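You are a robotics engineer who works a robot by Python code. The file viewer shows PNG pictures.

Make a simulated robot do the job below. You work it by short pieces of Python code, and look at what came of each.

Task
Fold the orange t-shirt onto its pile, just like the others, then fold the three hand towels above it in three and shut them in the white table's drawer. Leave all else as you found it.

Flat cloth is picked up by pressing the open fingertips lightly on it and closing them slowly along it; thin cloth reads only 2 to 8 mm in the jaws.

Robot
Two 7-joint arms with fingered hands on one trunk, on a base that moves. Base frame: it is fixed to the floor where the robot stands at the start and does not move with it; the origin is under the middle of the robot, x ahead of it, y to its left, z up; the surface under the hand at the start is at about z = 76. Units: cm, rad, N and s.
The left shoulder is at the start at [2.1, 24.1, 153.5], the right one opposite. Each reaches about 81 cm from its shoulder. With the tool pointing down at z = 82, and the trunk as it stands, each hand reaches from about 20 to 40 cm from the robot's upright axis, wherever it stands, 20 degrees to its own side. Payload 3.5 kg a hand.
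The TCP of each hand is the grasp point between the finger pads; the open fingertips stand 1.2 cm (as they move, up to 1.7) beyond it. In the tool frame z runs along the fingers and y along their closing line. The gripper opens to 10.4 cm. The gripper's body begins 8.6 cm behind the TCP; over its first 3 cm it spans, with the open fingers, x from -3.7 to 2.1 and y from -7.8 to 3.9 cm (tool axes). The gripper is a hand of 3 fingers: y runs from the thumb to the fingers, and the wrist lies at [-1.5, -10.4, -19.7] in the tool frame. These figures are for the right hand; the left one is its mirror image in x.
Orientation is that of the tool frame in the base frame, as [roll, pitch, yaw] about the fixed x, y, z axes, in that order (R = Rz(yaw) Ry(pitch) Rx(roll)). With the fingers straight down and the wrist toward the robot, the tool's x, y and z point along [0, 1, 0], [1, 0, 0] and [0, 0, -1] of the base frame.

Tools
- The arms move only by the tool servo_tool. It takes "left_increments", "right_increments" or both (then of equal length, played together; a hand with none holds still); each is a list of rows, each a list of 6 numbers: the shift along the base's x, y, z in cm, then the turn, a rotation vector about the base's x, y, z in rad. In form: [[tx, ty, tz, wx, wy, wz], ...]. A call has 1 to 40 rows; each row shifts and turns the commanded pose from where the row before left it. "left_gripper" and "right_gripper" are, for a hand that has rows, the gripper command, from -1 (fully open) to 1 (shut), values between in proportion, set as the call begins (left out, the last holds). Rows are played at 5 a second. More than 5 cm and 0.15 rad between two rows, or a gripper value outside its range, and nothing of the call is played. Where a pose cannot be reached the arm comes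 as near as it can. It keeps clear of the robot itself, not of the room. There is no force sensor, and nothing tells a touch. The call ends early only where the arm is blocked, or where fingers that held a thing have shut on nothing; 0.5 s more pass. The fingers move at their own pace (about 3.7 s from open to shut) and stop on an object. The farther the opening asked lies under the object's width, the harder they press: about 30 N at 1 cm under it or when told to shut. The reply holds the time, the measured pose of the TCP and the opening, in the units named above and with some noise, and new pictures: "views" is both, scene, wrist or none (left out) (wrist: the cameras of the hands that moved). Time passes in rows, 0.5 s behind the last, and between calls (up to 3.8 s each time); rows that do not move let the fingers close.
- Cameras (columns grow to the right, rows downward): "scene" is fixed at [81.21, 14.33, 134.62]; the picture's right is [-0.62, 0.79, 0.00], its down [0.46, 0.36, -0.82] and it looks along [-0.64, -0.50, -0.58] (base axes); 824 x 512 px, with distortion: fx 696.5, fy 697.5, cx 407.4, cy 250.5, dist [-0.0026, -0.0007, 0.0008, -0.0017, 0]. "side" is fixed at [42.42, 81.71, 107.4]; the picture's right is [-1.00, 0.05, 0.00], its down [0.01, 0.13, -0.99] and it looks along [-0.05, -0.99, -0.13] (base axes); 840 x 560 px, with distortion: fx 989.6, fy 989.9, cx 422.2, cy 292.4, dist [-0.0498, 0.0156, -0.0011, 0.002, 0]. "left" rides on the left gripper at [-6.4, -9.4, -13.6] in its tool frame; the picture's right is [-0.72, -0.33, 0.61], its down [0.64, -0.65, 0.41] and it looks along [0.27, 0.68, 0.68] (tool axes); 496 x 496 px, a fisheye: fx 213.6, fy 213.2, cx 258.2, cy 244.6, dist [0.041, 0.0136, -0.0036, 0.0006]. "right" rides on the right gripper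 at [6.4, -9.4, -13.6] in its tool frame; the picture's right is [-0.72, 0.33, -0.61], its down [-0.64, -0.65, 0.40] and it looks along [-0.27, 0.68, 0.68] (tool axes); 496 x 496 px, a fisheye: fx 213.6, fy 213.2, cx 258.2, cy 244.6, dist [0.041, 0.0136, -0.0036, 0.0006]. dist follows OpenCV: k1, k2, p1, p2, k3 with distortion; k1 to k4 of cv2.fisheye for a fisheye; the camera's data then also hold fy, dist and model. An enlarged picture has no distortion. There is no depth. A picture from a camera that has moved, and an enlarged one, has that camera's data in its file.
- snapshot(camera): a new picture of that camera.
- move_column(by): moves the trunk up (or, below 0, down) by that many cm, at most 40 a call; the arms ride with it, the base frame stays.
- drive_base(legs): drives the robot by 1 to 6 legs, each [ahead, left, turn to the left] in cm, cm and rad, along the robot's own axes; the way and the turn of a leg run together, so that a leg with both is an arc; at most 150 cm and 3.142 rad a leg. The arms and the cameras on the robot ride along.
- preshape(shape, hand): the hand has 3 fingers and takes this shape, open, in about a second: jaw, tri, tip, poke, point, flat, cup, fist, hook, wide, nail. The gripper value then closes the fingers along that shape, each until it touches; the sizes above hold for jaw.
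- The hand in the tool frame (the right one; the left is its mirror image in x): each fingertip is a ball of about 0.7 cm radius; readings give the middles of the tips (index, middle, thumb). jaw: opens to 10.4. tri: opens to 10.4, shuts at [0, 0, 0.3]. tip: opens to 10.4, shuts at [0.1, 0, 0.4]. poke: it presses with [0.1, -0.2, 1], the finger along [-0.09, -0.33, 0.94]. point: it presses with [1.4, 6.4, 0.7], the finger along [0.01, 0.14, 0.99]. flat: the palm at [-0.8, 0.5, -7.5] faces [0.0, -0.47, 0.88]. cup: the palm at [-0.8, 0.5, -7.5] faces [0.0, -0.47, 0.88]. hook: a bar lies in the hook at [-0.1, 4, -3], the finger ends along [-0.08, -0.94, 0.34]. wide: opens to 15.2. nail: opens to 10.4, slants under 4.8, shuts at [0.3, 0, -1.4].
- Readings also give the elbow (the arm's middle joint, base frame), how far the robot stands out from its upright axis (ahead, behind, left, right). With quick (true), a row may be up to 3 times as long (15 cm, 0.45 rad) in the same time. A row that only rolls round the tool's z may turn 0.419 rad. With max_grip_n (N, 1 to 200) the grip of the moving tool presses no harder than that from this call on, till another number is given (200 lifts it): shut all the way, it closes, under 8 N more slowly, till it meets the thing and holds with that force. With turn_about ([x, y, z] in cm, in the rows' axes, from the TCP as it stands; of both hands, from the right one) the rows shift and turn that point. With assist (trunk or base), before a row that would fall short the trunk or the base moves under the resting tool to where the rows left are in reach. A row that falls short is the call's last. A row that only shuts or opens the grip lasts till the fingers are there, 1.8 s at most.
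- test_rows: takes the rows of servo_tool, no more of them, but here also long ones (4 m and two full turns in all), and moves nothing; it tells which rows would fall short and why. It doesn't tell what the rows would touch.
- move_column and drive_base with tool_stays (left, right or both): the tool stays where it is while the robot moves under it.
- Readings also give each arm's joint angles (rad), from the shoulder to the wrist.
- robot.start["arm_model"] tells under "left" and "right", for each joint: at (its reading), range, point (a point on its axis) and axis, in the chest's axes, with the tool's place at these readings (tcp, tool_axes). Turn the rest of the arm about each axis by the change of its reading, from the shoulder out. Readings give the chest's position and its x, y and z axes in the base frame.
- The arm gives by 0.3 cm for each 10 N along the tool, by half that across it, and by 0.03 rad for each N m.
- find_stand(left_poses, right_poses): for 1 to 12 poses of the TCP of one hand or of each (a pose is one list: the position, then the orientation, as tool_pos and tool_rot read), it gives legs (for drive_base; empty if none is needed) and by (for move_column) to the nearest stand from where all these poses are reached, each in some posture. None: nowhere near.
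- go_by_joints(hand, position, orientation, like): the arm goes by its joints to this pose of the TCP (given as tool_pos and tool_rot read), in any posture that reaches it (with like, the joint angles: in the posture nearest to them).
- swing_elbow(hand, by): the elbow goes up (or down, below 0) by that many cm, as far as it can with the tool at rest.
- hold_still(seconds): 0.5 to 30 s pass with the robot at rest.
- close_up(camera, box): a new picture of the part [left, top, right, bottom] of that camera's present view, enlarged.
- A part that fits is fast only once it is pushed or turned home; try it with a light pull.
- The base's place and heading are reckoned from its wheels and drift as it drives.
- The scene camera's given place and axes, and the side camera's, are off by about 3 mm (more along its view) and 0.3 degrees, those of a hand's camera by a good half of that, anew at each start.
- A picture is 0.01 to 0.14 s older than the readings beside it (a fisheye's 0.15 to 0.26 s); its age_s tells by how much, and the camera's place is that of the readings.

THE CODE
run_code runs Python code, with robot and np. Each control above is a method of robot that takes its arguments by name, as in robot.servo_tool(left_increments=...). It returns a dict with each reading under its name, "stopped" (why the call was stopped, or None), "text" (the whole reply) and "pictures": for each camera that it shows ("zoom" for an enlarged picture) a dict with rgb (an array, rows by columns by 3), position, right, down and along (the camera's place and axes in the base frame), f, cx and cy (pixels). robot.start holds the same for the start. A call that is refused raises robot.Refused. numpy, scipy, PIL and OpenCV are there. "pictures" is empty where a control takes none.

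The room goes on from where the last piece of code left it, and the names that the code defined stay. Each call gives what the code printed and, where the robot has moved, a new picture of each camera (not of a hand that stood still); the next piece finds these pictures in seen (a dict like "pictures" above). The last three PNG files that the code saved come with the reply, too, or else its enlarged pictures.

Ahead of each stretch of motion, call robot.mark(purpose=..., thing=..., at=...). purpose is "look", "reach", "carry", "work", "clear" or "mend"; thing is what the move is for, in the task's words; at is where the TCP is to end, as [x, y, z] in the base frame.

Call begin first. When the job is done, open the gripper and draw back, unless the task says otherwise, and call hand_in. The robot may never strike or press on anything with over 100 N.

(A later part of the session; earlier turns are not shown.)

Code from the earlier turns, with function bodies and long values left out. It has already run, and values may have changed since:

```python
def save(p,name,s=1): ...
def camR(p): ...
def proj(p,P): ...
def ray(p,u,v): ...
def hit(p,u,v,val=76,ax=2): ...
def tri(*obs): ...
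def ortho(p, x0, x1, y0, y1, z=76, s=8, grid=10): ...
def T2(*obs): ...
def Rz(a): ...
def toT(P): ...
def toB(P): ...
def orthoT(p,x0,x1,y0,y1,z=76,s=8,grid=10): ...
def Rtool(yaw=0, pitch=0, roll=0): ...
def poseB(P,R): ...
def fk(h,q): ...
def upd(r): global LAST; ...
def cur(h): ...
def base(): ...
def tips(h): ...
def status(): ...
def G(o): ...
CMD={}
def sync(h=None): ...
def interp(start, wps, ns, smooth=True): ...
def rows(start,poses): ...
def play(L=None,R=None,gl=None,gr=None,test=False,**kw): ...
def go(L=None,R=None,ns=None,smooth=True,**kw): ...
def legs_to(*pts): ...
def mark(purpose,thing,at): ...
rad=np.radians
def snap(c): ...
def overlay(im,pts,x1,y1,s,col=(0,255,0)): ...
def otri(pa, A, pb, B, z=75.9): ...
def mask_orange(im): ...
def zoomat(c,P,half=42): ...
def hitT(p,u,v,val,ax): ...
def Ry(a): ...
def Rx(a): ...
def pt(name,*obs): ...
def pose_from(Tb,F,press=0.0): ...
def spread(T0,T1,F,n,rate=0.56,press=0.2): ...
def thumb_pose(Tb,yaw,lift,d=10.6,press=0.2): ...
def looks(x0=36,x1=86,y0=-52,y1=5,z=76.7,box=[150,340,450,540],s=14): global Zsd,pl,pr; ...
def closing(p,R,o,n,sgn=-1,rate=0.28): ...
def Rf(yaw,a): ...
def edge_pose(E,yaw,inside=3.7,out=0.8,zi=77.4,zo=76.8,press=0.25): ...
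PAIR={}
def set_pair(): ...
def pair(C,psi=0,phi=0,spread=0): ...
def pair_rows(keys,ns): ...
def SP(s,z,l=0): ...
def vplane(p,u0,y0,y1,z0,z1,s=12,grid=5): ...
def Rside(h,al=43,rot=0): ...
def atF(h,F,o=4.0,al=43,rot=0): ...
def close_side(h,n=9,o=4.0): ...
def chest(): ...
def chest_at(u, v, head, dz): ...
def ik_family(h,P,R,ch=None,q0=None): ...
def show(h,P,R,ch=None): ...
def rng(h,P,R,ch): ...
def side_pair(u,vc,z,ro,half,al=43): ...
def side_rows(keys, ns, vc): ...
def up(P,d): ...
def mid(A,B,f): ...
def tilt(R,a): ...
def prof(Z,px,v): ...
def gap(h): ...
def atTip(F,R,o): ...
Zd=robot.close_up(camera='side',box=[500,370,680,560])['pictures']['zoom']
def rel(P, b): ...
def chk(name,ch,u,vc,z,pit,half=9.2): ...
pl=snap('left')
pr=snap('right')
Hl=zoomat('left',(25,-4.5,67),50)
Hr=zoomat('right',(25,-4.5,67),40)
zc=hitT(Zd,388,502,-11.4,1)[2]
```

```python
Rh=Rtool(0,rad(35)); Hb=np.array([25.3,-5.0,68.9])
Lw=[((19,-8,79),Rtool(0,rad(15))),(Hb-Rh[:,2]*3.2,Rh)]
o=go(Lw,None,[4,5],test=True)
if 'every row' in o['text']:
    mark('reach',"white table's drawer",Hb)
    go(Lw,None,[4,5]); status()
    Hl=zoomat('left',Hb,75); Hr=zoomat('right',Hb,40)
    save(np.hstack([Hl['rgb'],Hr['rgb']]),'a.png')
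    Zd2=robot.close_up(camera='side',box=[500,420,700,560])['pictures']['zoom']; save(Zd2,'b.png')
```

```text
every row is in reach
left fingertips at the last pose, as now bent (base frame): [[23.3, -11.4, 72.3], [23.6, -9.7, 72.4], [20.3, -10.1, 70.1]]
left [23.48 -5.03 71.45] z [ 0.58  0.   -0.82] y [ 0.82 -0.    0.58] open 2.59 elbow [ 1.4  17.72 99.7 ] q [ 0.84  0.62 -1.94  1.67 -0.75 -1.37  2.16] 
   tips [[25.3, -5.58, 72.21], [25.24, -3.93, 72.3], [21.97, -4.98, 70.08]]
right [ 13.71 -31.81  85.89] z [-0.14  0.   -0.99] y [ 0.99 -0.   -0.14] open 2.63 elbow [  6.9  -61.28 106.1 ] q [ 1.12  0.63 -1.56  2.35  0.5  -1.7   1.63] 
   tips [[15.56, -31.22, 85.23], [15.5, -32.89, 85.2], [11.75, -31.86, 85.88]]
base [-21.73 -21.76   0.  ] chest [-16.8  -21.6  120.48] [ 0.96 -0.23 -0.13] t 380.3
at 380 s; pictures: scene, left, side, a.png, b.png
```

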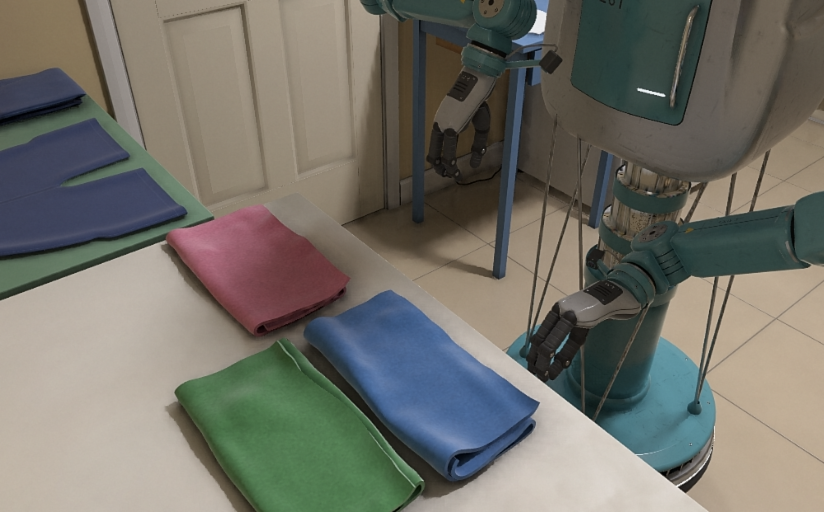

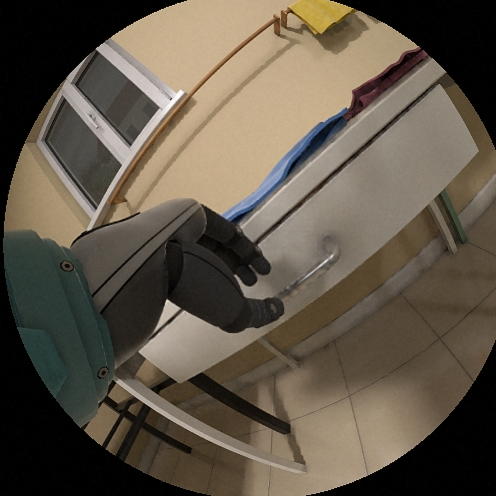

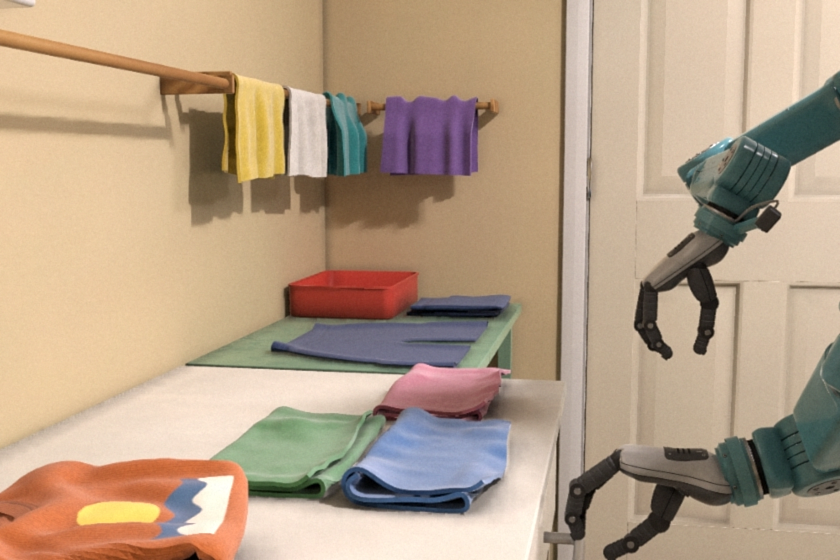

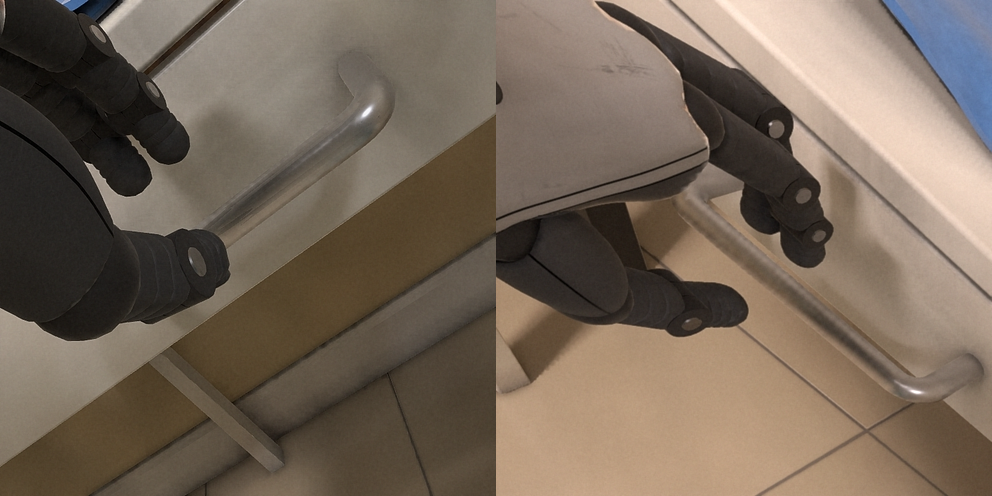

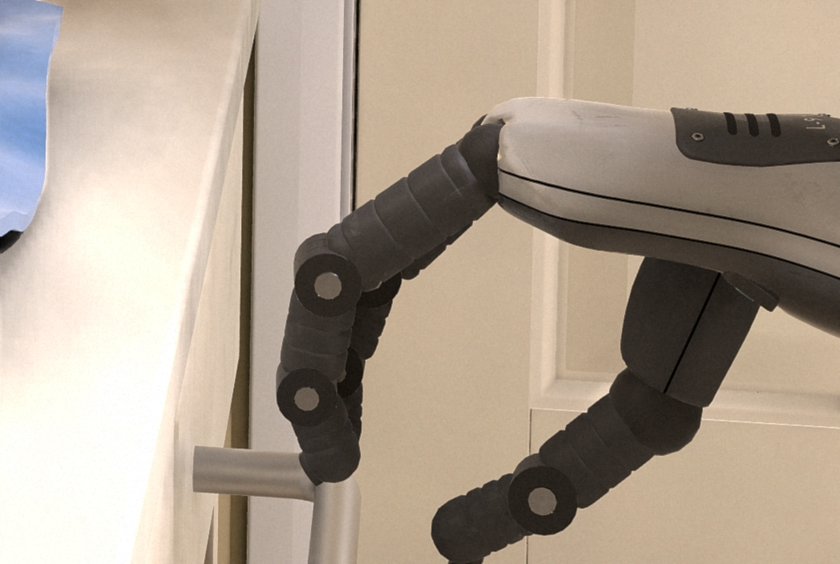

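```python
pt('R corner',(Hl,374,104,1),(Hr,424,391,1)); pt('R foot',(Hl,355,70,1),(Hr,472,369,1))
print(hitT(Hl,240,208,25.3,0),hitT(Hl,330,146,25.3,0))
pl=snap('left'); save(vplane(pl,29.0,-45,30,58,80,s=13,grid=2),'a.png')
```

```text
R corner [ 25.53 -10.94  68.88] [0.17, 0.17]
R foot [ 28.35 -11.19  68.98] [0.23, 0.23]
[25.3  -5.47 69.06] [25.3  -8.98 68.87]
at 380 s; pictures: a.png
```

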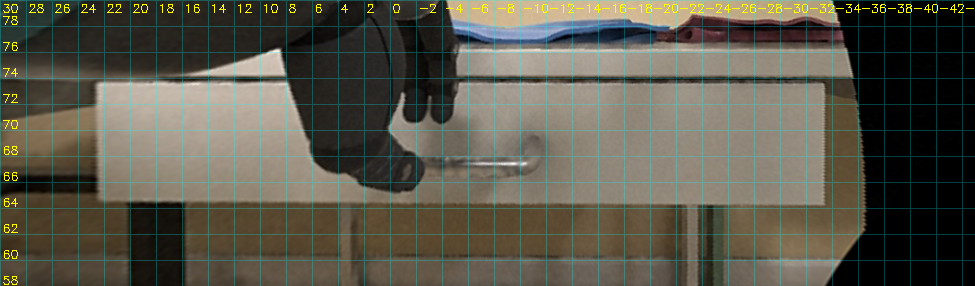

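```python
Hb=np.array([25.4,-5.0,68.9]); Pg=(Hb+Rh[:,2]*0.5,Rh)
go([Pg],None,[4])
play([Pg]*6,None,gl=1); status()
mark('work',"white table's drawer",Pg[0]+[-26,0,0])
go([up(Pg,[-4,0,0])],None,[4]); status(); print(CMD['left'][0])
save(robot.close_up(camera='side',box=[500,420,700,560])['pictures']['zoom'],'a.png')
```

```text
left [25.84 -4.98 68.06] z [ 0.57  0.   -0.82] y [0.82 0.   0.57] open 0.2 elbow [ 1.65 15.41 98.3 ] q [ 0.81  0.53 -1.92  1.45 -0.76 -1.27  2.25] 
   tips [[26.26, -5.62, 68.03], [26.14, -4.04, 68.04], [25.46, -5.11, 67.6]]
right [ 13.78 -31.78  85.87] z [-0.14 -0.   -0.99] y [ 0.99 -0.   -0.14] open 2.63 elbow [  6.9  -61.28 106.1 ] q [ 1.12  0.63 -1.56  2.35  0.5  -1.7   1.63] 
   tips [[15.63, -31.2, 85.21], [15.57, -32.87, 85.18], [11.82, -31.84, 85.86]]
base [-21.74 -21.77   0.  ] chest [-16.71 -21.55 120.47] [ 0.96 -0.23 -0.13] t 384.9
left [22.   -4.95 68.07] z [ 0.58  0.   -0.82] y [0.82 0.   0.58] open 0.18 elbow [ 0.42 16.25 97.9 ] q [ 0.76  0.56 -1.95  1.54 -0.8  -1.37  2.24] 
   tips [[22.43, -5.59, 68.04], [22.31, -4.01, 68.05], [21.47, -5.18, 67.45]]
right [ 13.79 -31.78  85.86] z [-0.14 -0.   -0.99] y [ 0.99 -0.   -0.14] open 2.63 elbow [  6.99 -61.26 106.  ] q [ 1.12  0.63 -1.56  2.35  0.5  -1.7   1.63] 
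   tips [[15.64, -31.2, 85.2], [15.58, -32.87, 85.17], [11.83, -31.83, 85.85]]
base [-21.74 -21.77   0.  ] chest [-16.68 -21.54 120.44] [ 0.96 -0.23 -0.13] t 386.1
[21.69 -5.   68.49]
at 386 s; pictures: scene, left, side, a.png
```

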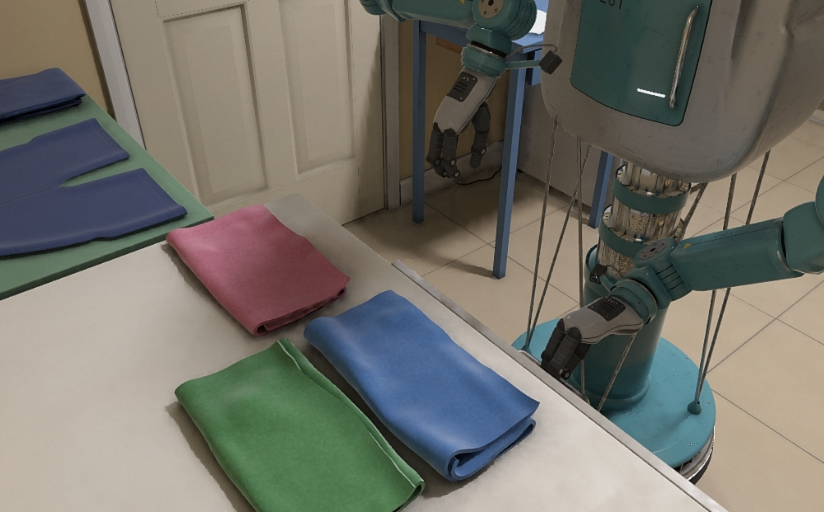

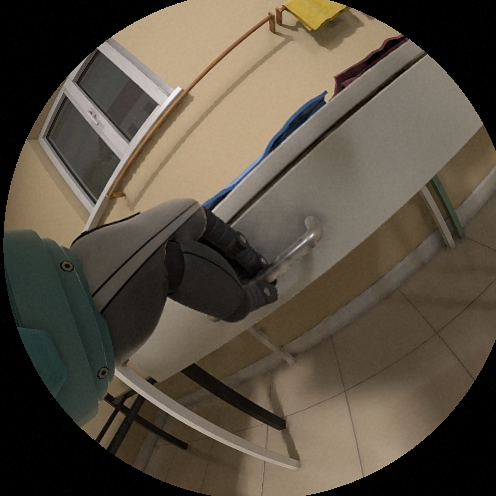

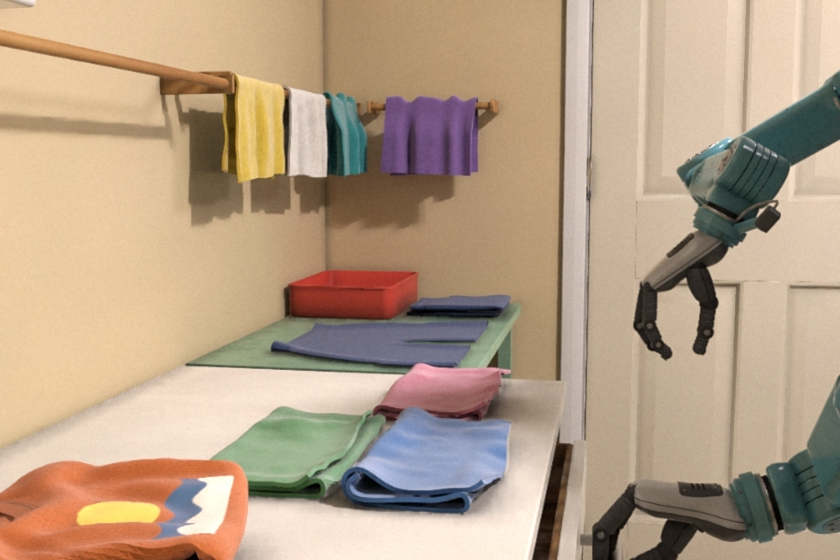

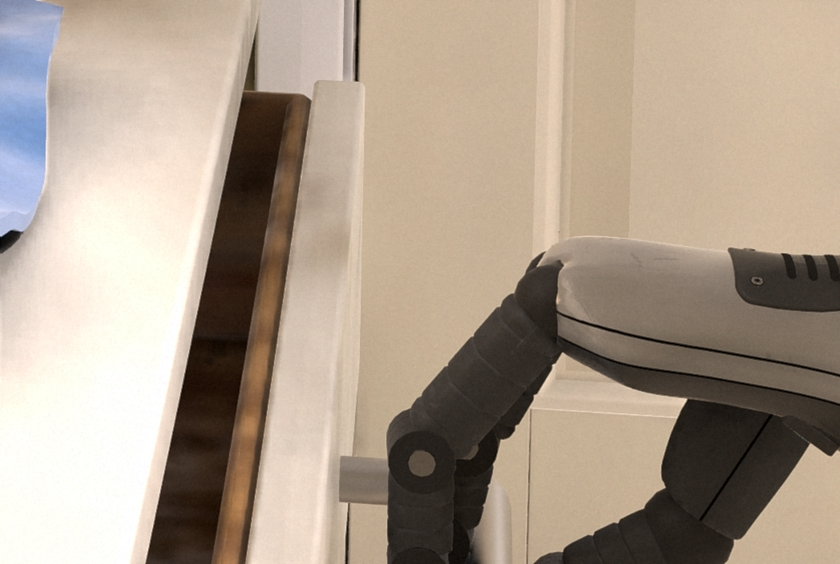

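```python
Lw=[((19,-5.0,68.2),Rh),((4.7,-5.0,68.2),Rh)]
o=go(Lw,None,[2,11],test=True)
if 'every row' in o['text']:
    go(Lw,None,[2,11]); status(); print(CMD['left'][0])
    pr=snap('right'); save(pr,'a.png'); save(orthoT(pr,0,35,-42,30,z=65.2,s=11,grid=5),'b.png')
```

```text
every row is in reach
left fingertips at the last pose, as now bent (base frame): [[3.7, -6.7, 68.1], [4.0, -5.1, 68.1], [3.0, -6.0, 67.6]]
left [ 5.08 -4.83 67.96] z [ 0.58  0.01 -0.82] y [0.82 0.   0.58] open 0.11 elbow [-7.5  17.53 95.  ] q [ 0.46  0.61 -2.03  1.7  -1.06 -1.7   2.2 ] 
   tips [[5.59, -5.38, 67.92], [5.33, -3.75, 67.94], [4.71, -4.82, 67.59]]
right [ 13.76 -31.77  85.86] z [-0.14 -0.   -0.99] y [ 0.99 -0.   -0.14] open 2.63 elbow [  6.9  -61.28 106.1 ] q [ 1.12  0.64 -1.56  2.35  0.5  -1.7   1.63] 
   tips [[15.6, -31.18, 85.2], [15.54, -32.85, 85.17], [11.79, -31.82, 85.85]]
base [-21.74 -21.77   0.  ] chest [-16.74 -21.52 120.48] [ 0.96 -0.23 -0.13] t 389.1
[ 4.7 -5.  68.2]
at 389 s; pictures: scene, left, side, a.png, b.png
```

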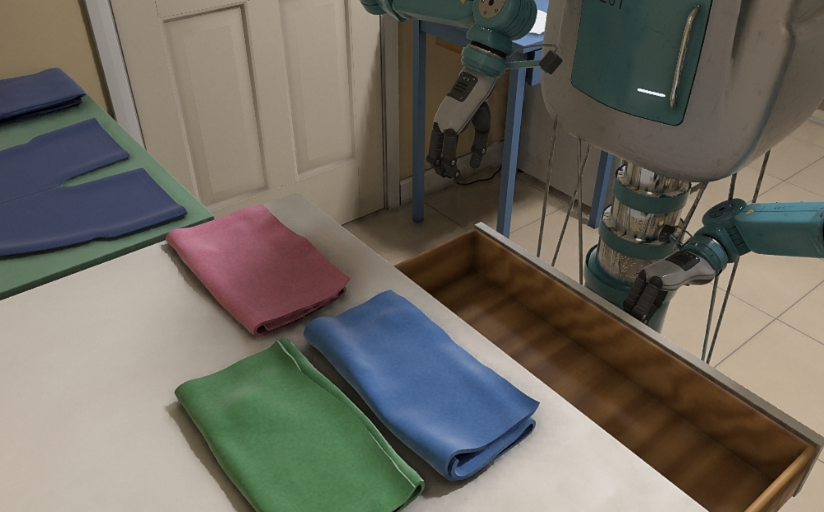

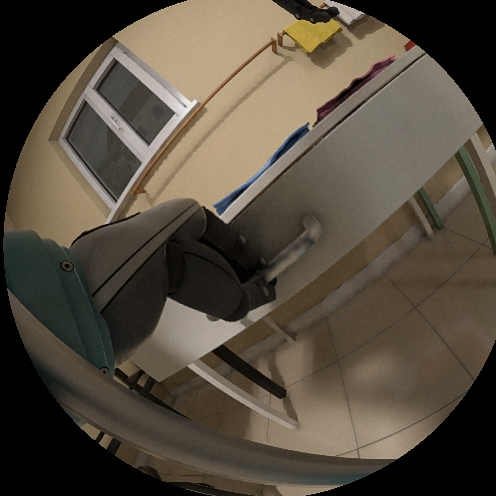

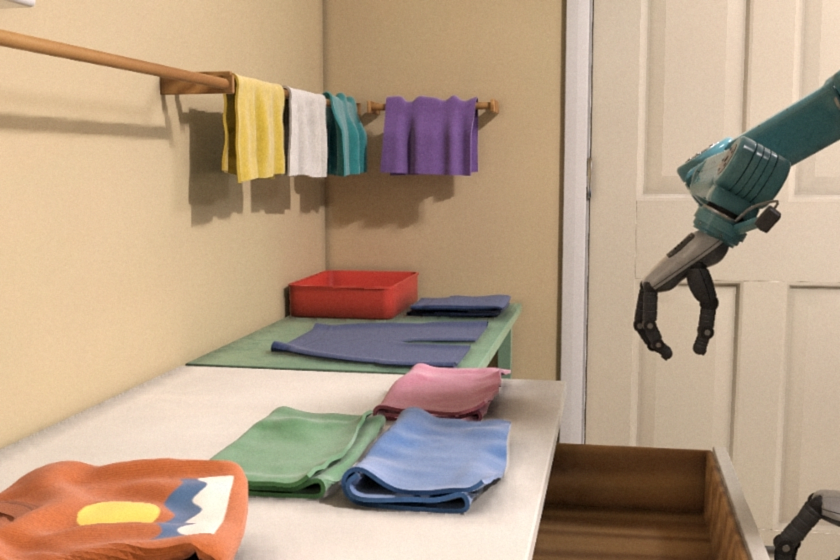

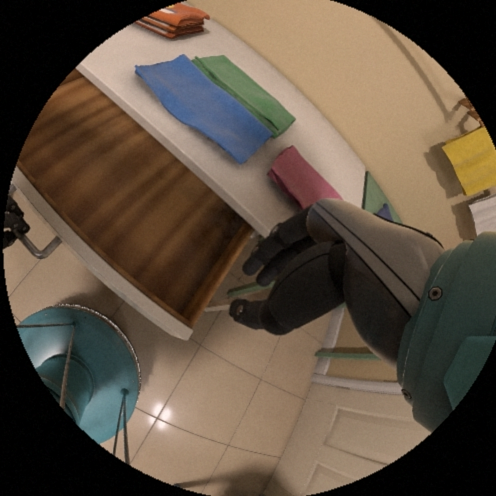

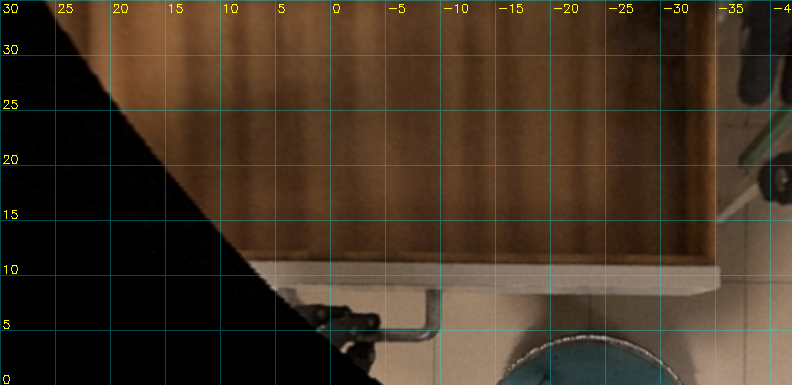

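```python
b=base(); upd(robot.drive_base(legs=legs_to((b[0]-6.0,b[1],b[2])))); status()
pr=snap('right'); save(orthoT(pr,-5,35,-42,30,z=73.6,s=11,grid=5),'b.png')
```

```text
left [-0.75 -4.76 67.96] z [ 0.58  0.01 -0.82] y [0.82 0.   0.58] open 0.11 elbow [-13.37  17.56  95.  ] q [ 0.46  0.61 -2.03  1.7  -1.06 -1.7   2.2 ] 
   tips [[-0.24, -5.31, 67.92], [-0.5, -3.67, 67.94], [-1.24, -4.67, 67.53]]
right [  7.92 -31.73  85.88] z [-0.14 -0.   -0.99] y [ 0.99 -0.   -0.14] open 2.63 elbow [  1.12 -61.23 106.1 ] q [ 1.12  0.63 -1.56  2.35  0.5  -1.7   1.63] 
   tips [[9.76, -31.15, 85.22], [9.7, -32.82, 85.19], [5.95, -31.78, 85.87]]
base [-27.2  -21.68  -0.  ] chest [-22.61 -21.5  120.49] [ 0.96 -0.23 -0.13] t 391.7
at 392 s; pictures: scene, right, left, side, b.png
```

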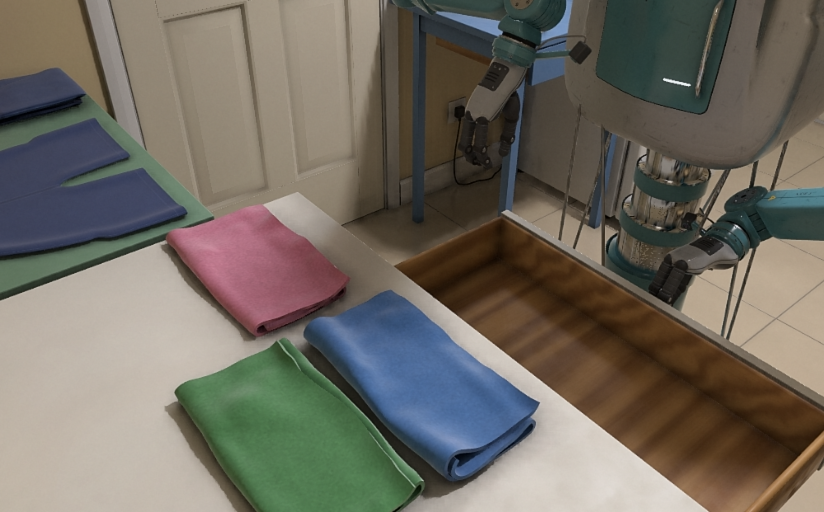

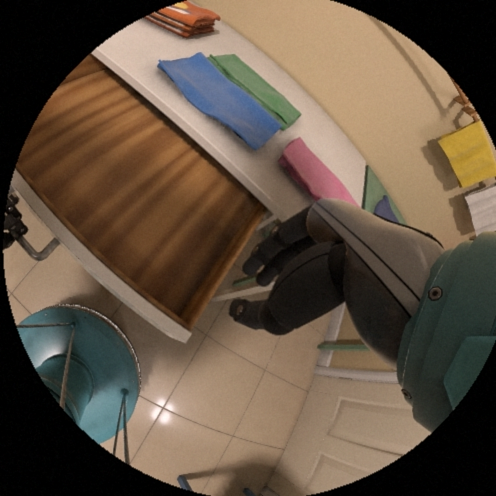

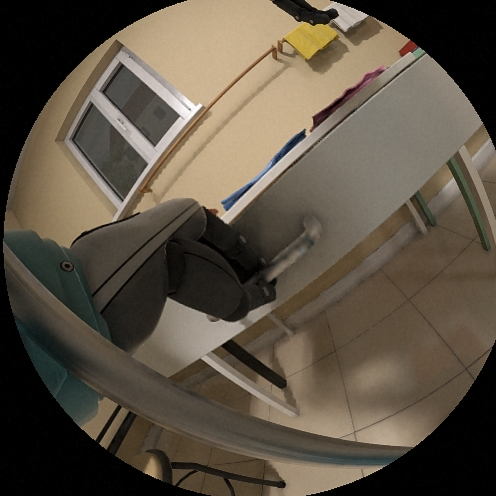

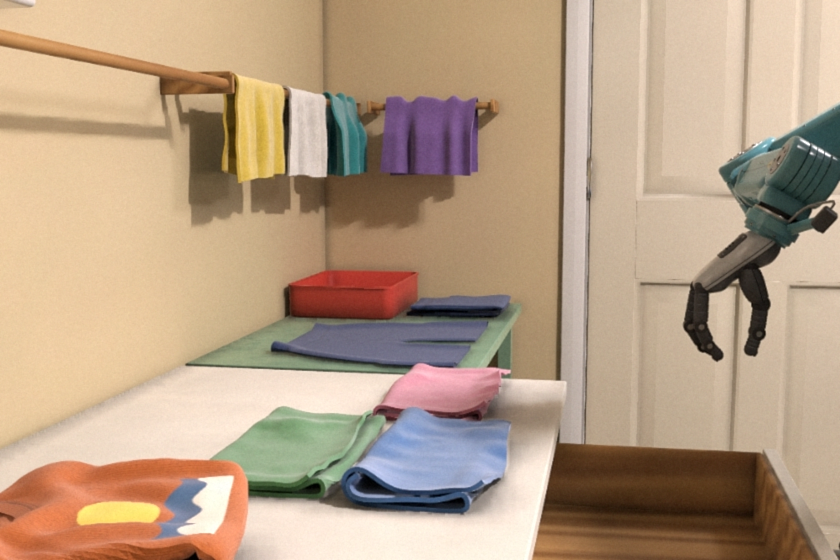

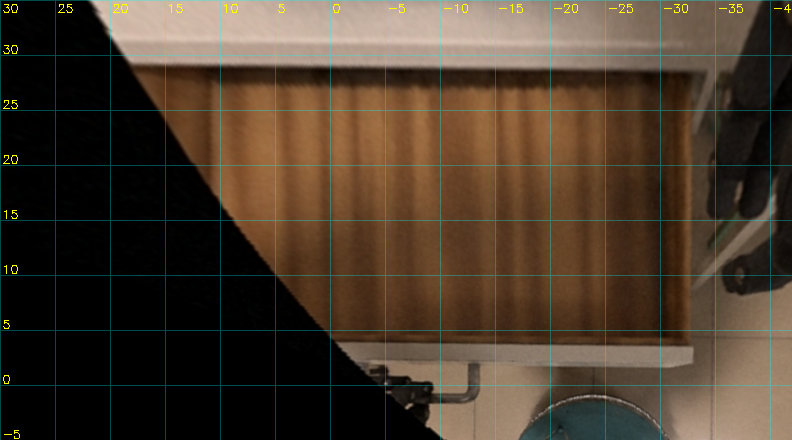

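```python
sync()
P13=Rtool(0,rad(13))
Lw=[(CMD['left'][0],Rh),((-2.3,-4.8,70.5),Rtool(0,rad(33))),((-0.5,-3,77),Rtool(0,rad(20))),((12,-8,86),Rtool(0,rad(13))),((31,-31.3,93.5),P13)]
Rw=[CMD['right'],CMD['right'],((10,-33,87),Rtool(0,rad(-2))),((19,-41,90),Rtool(0,rad(6))),((31,-49.7,93.5),P13)]
ns=[5,3,3,5,9]
o=go(Lw,Rw,ns,test=True)
if 'every row' in o['text']:
    mark('clear',"white table's drawer",(-0.5,-3,77))
    Lr=interp(CMD['left'],Lw,ns); Rr=interp(CMD['right'],Rw,ns)
    play(Lr[:11],Rr[:11],gl=G(3.2))
    mark('reach','pink hand towel',(38,-40.5,78))
    play(Lr[11:],Rr[11:],gl=G(5),gr=G(5))
    upd(robot.move_column(by=-11)); sync(); status()
    pl=snap('left');pr=snap('right')
    save(np.hstack([orthoT(pl,24,56,-60,-22,z=78,s=16,grid=2),orthoT(pr,24,56,-60,-22,z=78,s=16,grid=2)]),'a.png')
```

```text
every row is in reach
left fingertips at the last pose, as now bent (base frame): [[23.1, -38.4, 93.3], [23.3, -36.7, 93.4], [22.3, -37.5, 93.3]]
right fingertips at the last pose, as now bent (base frame): [[20.6, -55.5, 93.5], [20.2, -57.1, 93.5], [16.7, -55.2, 92.7]]
left [ 30.98 -31.36  82.61] z [ 0.23  0.   -0.97] y [ 0.97 -0.    0.23] open 4.91 elbow [ 3.94 -6.97 89.1 ] q [ 0.98 -0.24 -0.94  1.45 -0.25 -1.57  0.94] 
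   tips [[34.25, -31.92, 82.98], [34.2, -30.31, 82.97], [27.88, -31.38, 81.5]]
right [ 31.03 -49.74  82.55] z [ 0.23  0.   -0.97] y [0.97 0.   0.23] open 4.91 elbow [ -4.39 -69.55  95.3 ] q [ 0.86  0.98 -0.74  2.05  0.48 -1.16  0.89] 
   tips [[34.24, -49.15, 82.96], [34.19, -50.87, 82.85], [27.88, -49.71, 81.51]]
base [-27.17 -21.67  -0.  ] chest [-18.83 -21.56 109.51] [ 0.95 -0.23 -0.23] t 400.1
at 400 s; pictures: scene, right, left, side, a.png
```

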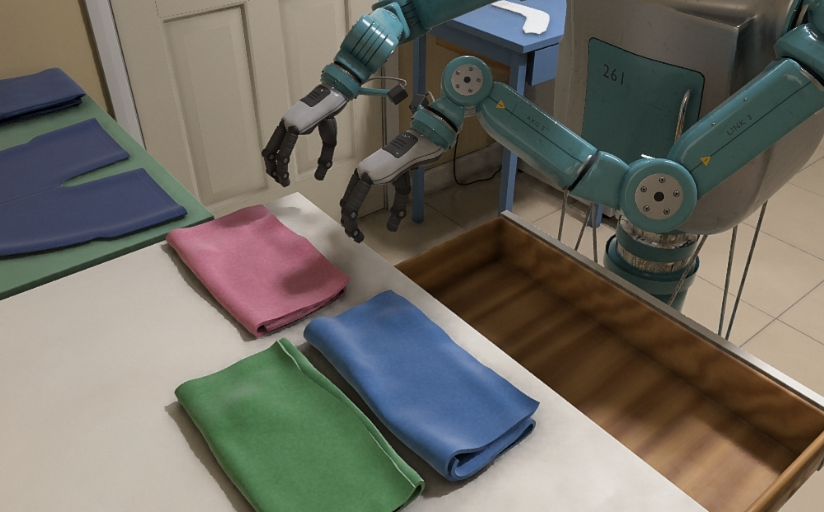

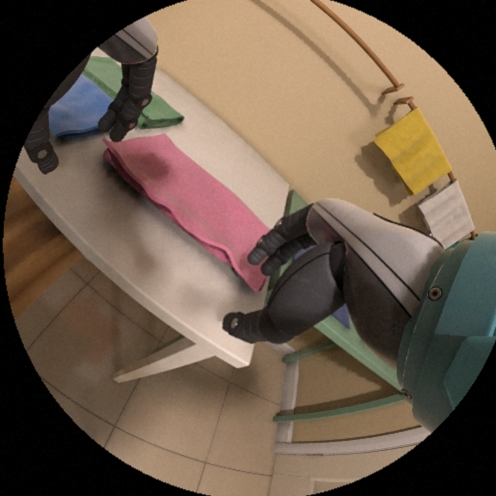

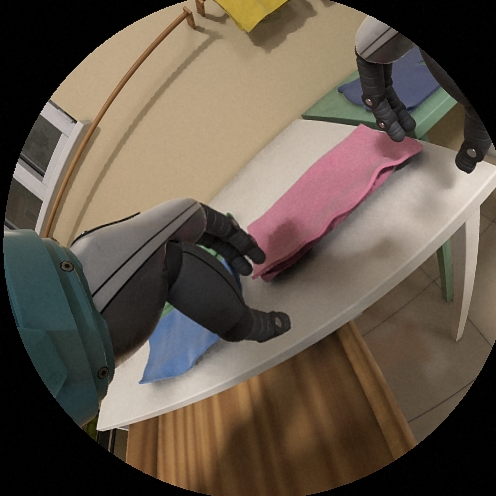

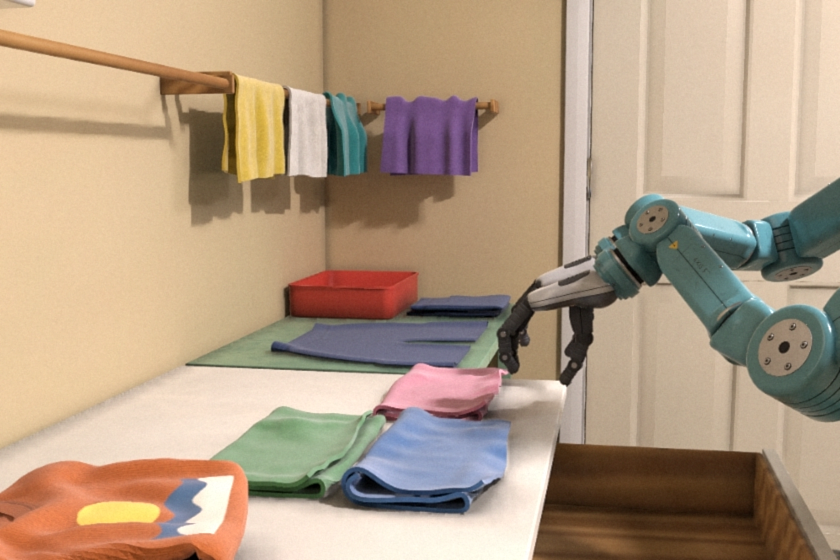

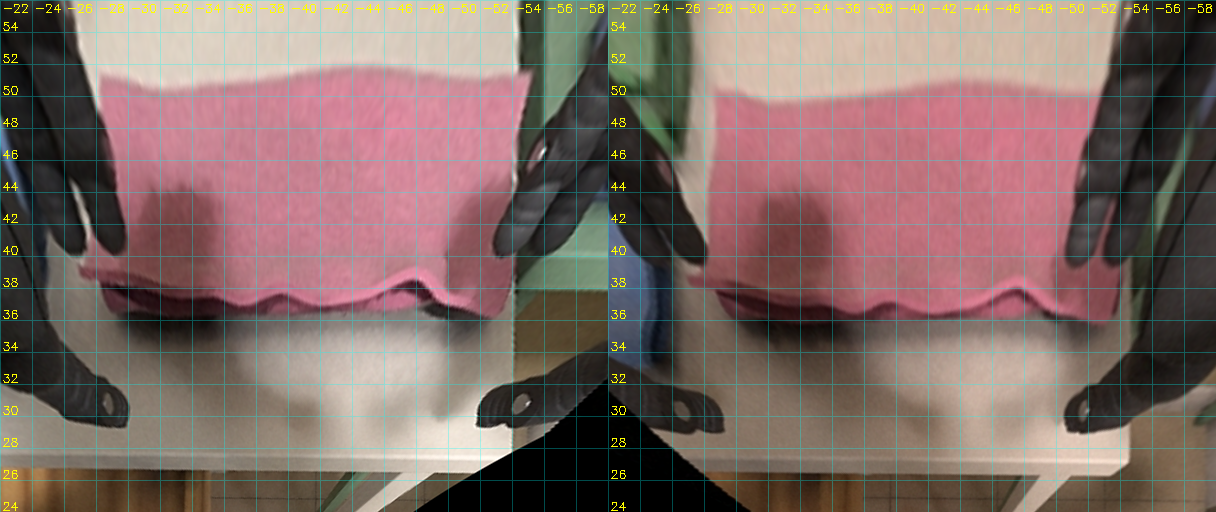

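```python
def pk_pose(ut,uf,v,zt=76.8,zf=78.15,press=0.25): return pose_from([ut,v,zt],[uf,v,zf],press)
def pk_close(P,o,n=11,rise=0.3):
    C=closing(*P,o,n,+1); d=np.array([np.linalg.norm(c[0]-P[0]) for c in C]); f=np.clip(d/d.max()*2-1,0,1)
    return [(c[0]+[0,0,rise*k],c[1]) for c,k in zip(C,f)]
PL=pk_pose(34.9,41.2,-32.0); PR=pk_pose(34.9,41.2,-50.1)
Lw=[up(PL,[-0.8,0,3.0]),PL]; Rw=[up(PR,[-0.8,0,3.0]),PR]
o=go(Lw,Rw,[4,4],test=True)
if 'every row' in o['text']:
    go(Lw,Rw,[4,4]); status()
    Z1=robot.close_up(camera='scene',box=[150,170,420,350])['pictures']['zoom']; save(Z1,'a.png')
    play(pk_close(PL,4.95),pk_close(PR,4.95),gl=1,gr=1); print('gaps',gap('left'),gap('right')); status()
    Z2=robot.close_up(camera='scene',box=[150,170,420,350])['pictures']['zoom']; save(Z2,'b.png')
    save(robot.close_up(camera='side',box=[350,320,550,450])['pictures']['zoom'],'c.png')
```

```text
every row is in reach
left fingertips at the last pose, as now bent (base frame): [[32.5, -41.3, 77.8], [32.9, -39.6, 77.8], [26.4, -39.2, 76.5]]
right fingertips at the last pose, as now bent (base frame): [[28.5, -57.8, 77.8], [28.1, -59.4, 77.8], [22.1, -56.9, 76.5]]
left [ 37.91 -31.98  77.96] z [ 0.22 -0.   -0.98] y [ 0.98 -0.    0.22] open 4.91 elbow [ 8.33 -6.84 95.  ] q [ 1.26 -0.23 -1.2   0.97  0.07 -1.24  1.19] 
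   tips [[41.19, -32.55, 78.31], [41.14, -30.94, 78.29], [34.86, -31.89, 76.97]]
right [ 37.89 -50.1   77.95] z [ 0.22  0.   -0.97] y [0.97 0.   0.22] open 4.91 elbow [ -0.78 -65.7   93.1 ] q [ 0.94  0.79 -0.8   1.67  0.46 -0.99  0.75] 
   tips [[41.1, -49.51, 78.35], [41.06, -51.23, 78.24], [34.74, -50.06, 76.92]]
base [-27.17 -21.67  -0.  ] chest [-18.94 -21.53 109.55] [ 0.95 -0.23 -0.23] t 402.1
gaps 1.69 1.55
left [ 40.35 -32.02  78.  ] z [ 0.22 -0.   -0.97] y [ 0.97 -0.    0.22] open 0.0 elbow [ 9.8  -7.83 98.8 ] q [ 1.43 -0.25 -1.45  0.79  0.33 -1.1   1.3 ] 
   tips [[40.74, -32.38, 77.7], [40.71, -31.02, 77.69], [39.07, -31.98, 77.32]]
right [ 40.29 -49.99  78.08] z [ 0.23  0.01 -0.97] y [0.97 0.   0.23] open 0.0 elbow [  0.85 -64.38  93.2 ] q [ 0.99  0.74 -0.81  1.56  0.48 -0.96  0.7 ] 
   tips [[40.5, -49.16, 77.77], [40.68, -51.25, 77.75], [39.07, -50.1, 77.49]]
base [-27.17 -21.67  -0.  ] chest [-18.88 -21.54 109.51] [ 0.95 -0.23 -0.23] t 404.8
at 406 s; pictures: scene, right, left, side, a.png, b.png, c.png
```

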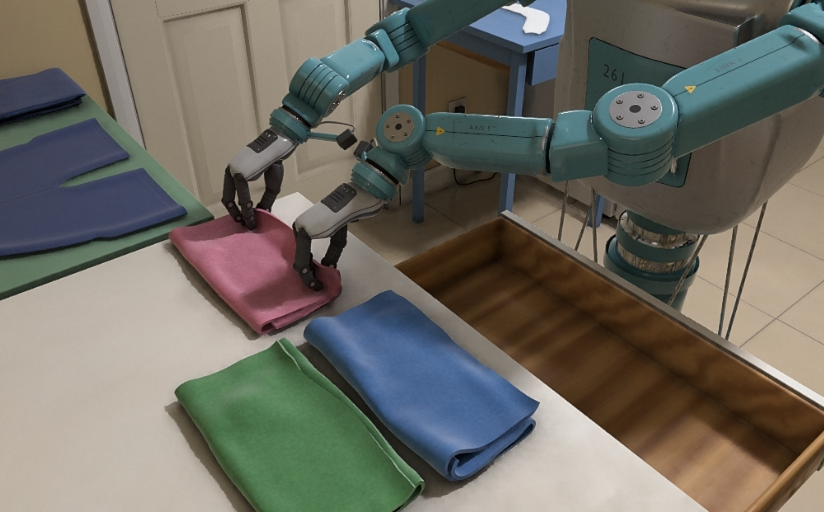

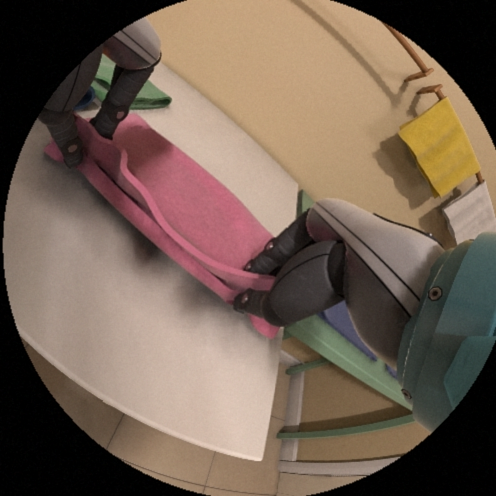

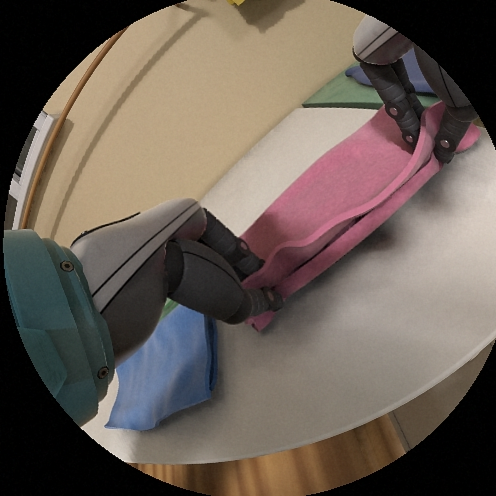

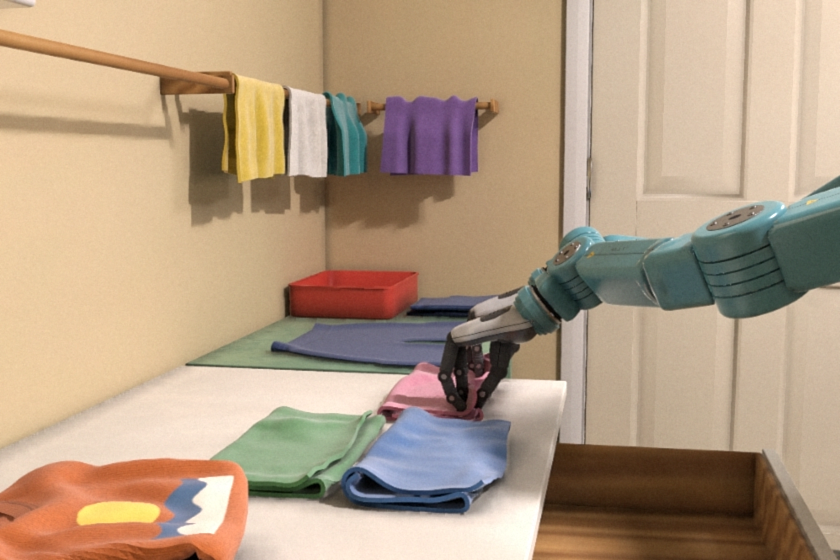

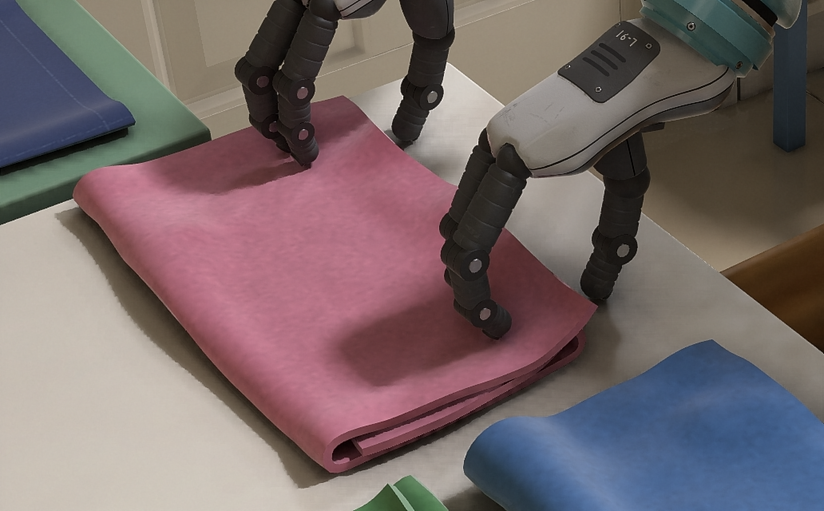

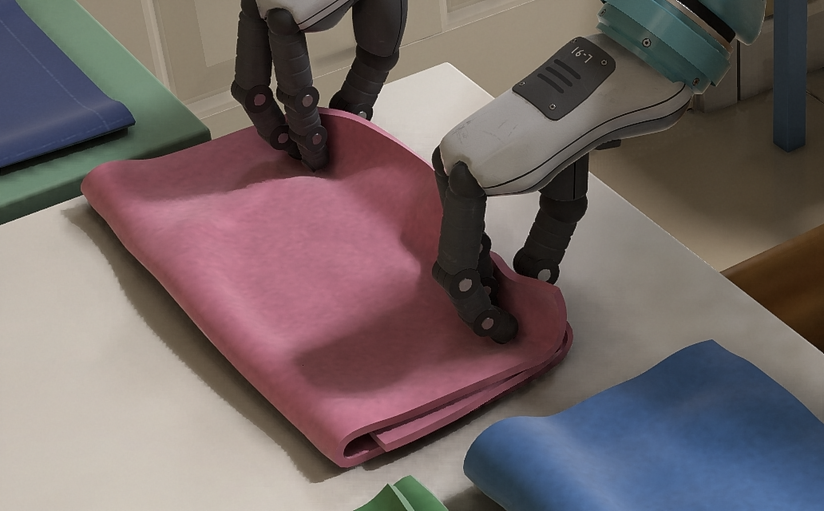

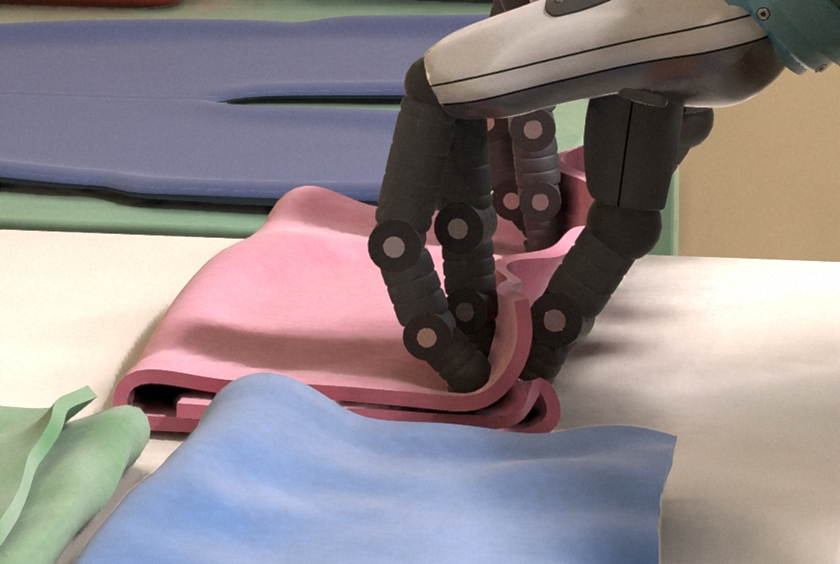

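```python
set_pair(); C=PAIR['C']; print(C)
mark('carry','pink hand towel',(24,-18,80))
L,R=pair_rows([[*C,0,0],[C[0]-0.2,C[1],C[2]+4,0,0]],[4])
play(L,R); print('gaps',gap('left'),gap('right'))
a=zoomat('left',cur('right')[0]+[0,2,-1],45); b=zoomat('right',cur('left')[0]+[0,-2,-1],45)
save(np.hstack([b['rgb'],a['rgb']]),'a.png')
save(robot.close_up(camera='side',box=[350,320,550,450])['pictures']['zoom'],'b.png')
```

```text
[ 40.34 -41.05  77.88]
gaps 1.61 1.42
at 407 s; pictures: scene, right, left, side, a.png, b.png
```

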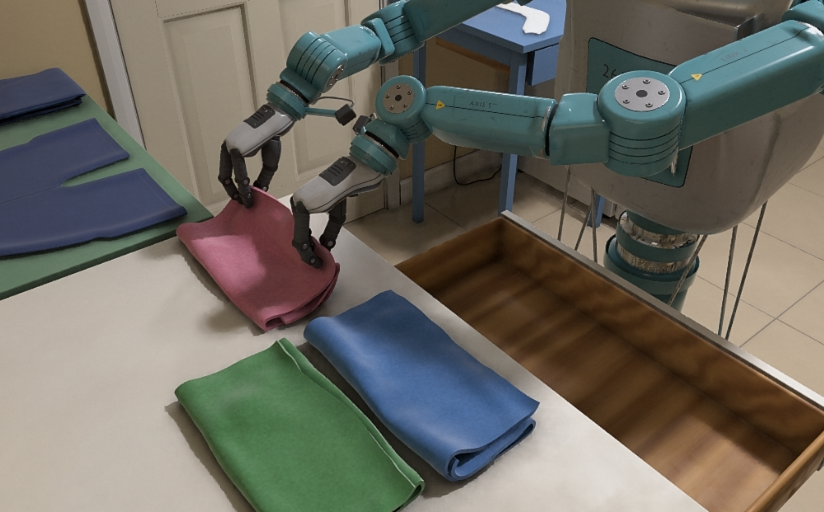

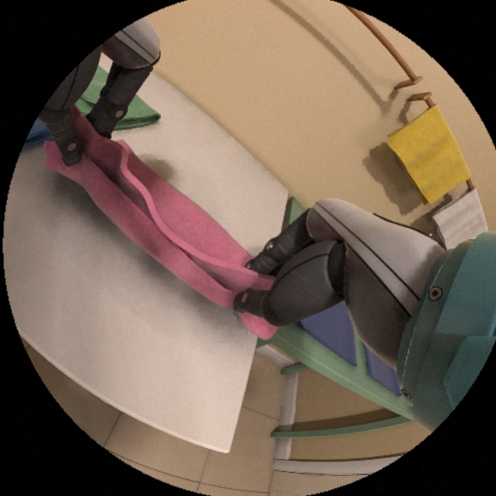

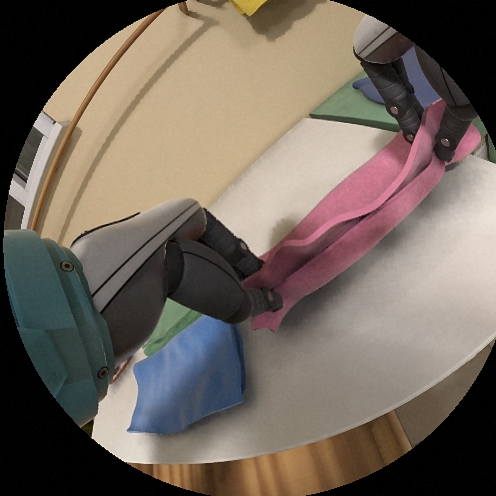

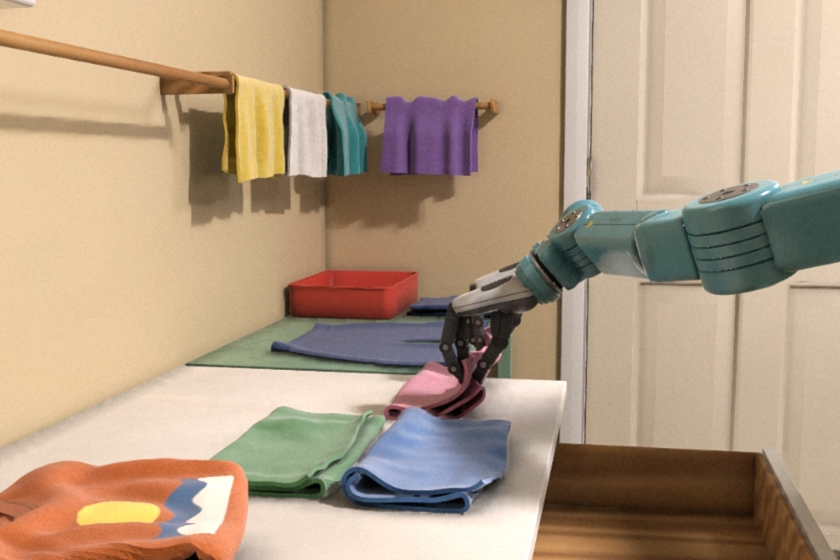

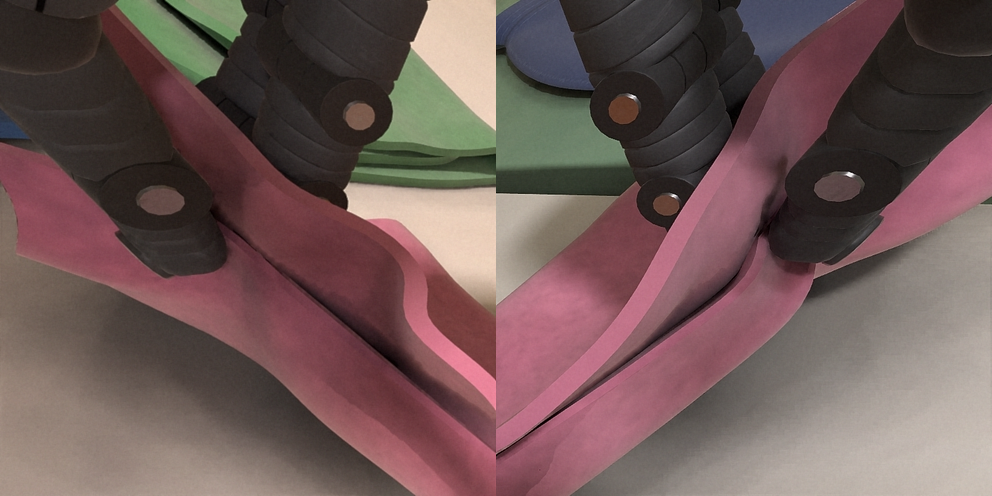

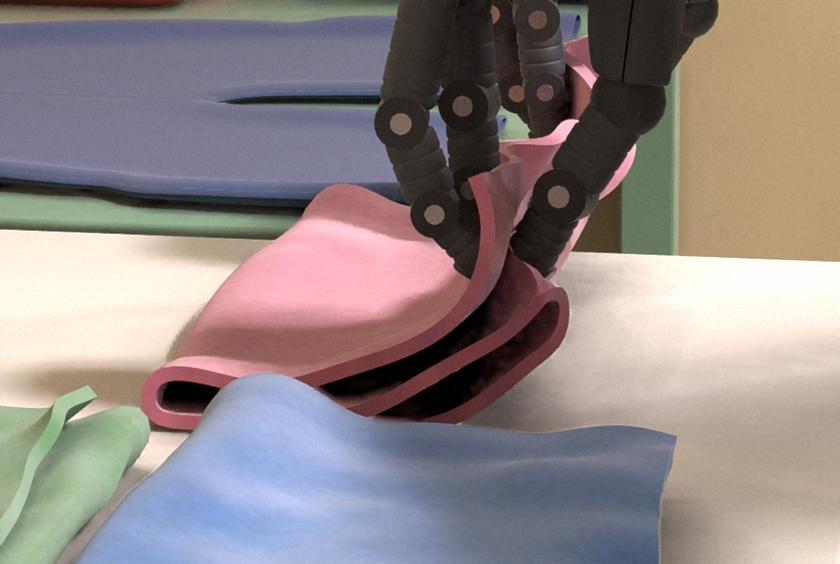

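```python
L,R=pair_rows([[C[0]-0.2,C[1],C[2]+4,0,0],[36.5,-41,87.5,0,0],[29,-38,90.3,0,0],[24,-28,89,0,0],[23.5,-17.8,86.5,0,0]],[4,5,5,5])
o=play(L,R,test=True)
if 'every row' in o['text']:
    play(L,R); status(); print('gaps',gap('left'),gap('right'))
    pl=snap('left');pr=snap('right')
    save(np.hstack([orthoT(pl,0,32,-38,4,z=72.9,s=15,grid=2),orthoT(pr,0,32,-38,4,z=72.9,s=15,grid=2)]),'a.png')
    Zsd=robot.close_up(camera='side',box=[500,330,800,540])['pictures']['zoom']; save(Zsd,'b.png')
    Zs=robot.close_up(camera='scene',box=[370,160,700,400])['pictures']['zoom']; save(Zs,'c.png')
```

```text
every row is in reach
left fingertips at the last pose, as now bent (base frame): [[21.0, -14.6, 86.1], [21.3, -13.0, 86.0], [19.6, -13.8, 85.7]]
right fingertips at the last pose, as now bent (base frame): [[17.0, -31.1, 86.1], [16.7, -32.8, 86.0], [15.3, -31.5, 85.8]]
left [23.53 -8.79 86.33] z [ 0.22 -0.   -0.98] y [0.98 0.   0.22] open 0.0 elbow [  6.86  20.67 104.1 ] q [ 1.6   0.74 -1.59  2.33  0.49 -1.58  1.59] 
   tips [[23.82, -9.39, 85.99], [23.71, -7.67, 86.05], [22.22, -8.88, 85.63]]
right [ 23.48 -26.86  86.49] z [ 0.22  0.   -0.97] y [0.97 0.   0.22] open 0.0 elbow [  6.24 -53.42  91.2 ] q [ 1.1   0.35 -1.1   2.2   0.16 -1.88  1.18] 
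   tips [[23.72, -26.16, 86.21], [23.82, -27.98, 85.97], [22.34, -27.05, 85.97]]
base [-27.17 -21.68  -0.  ] chest [-18.81 -21.57 109.55] [ 0.95 -0.23 -0.23] t 411.8
gaps 1.59 1.42
at 412 s; pictures: scene, right, left, side, a.png, b.png, c.png
```

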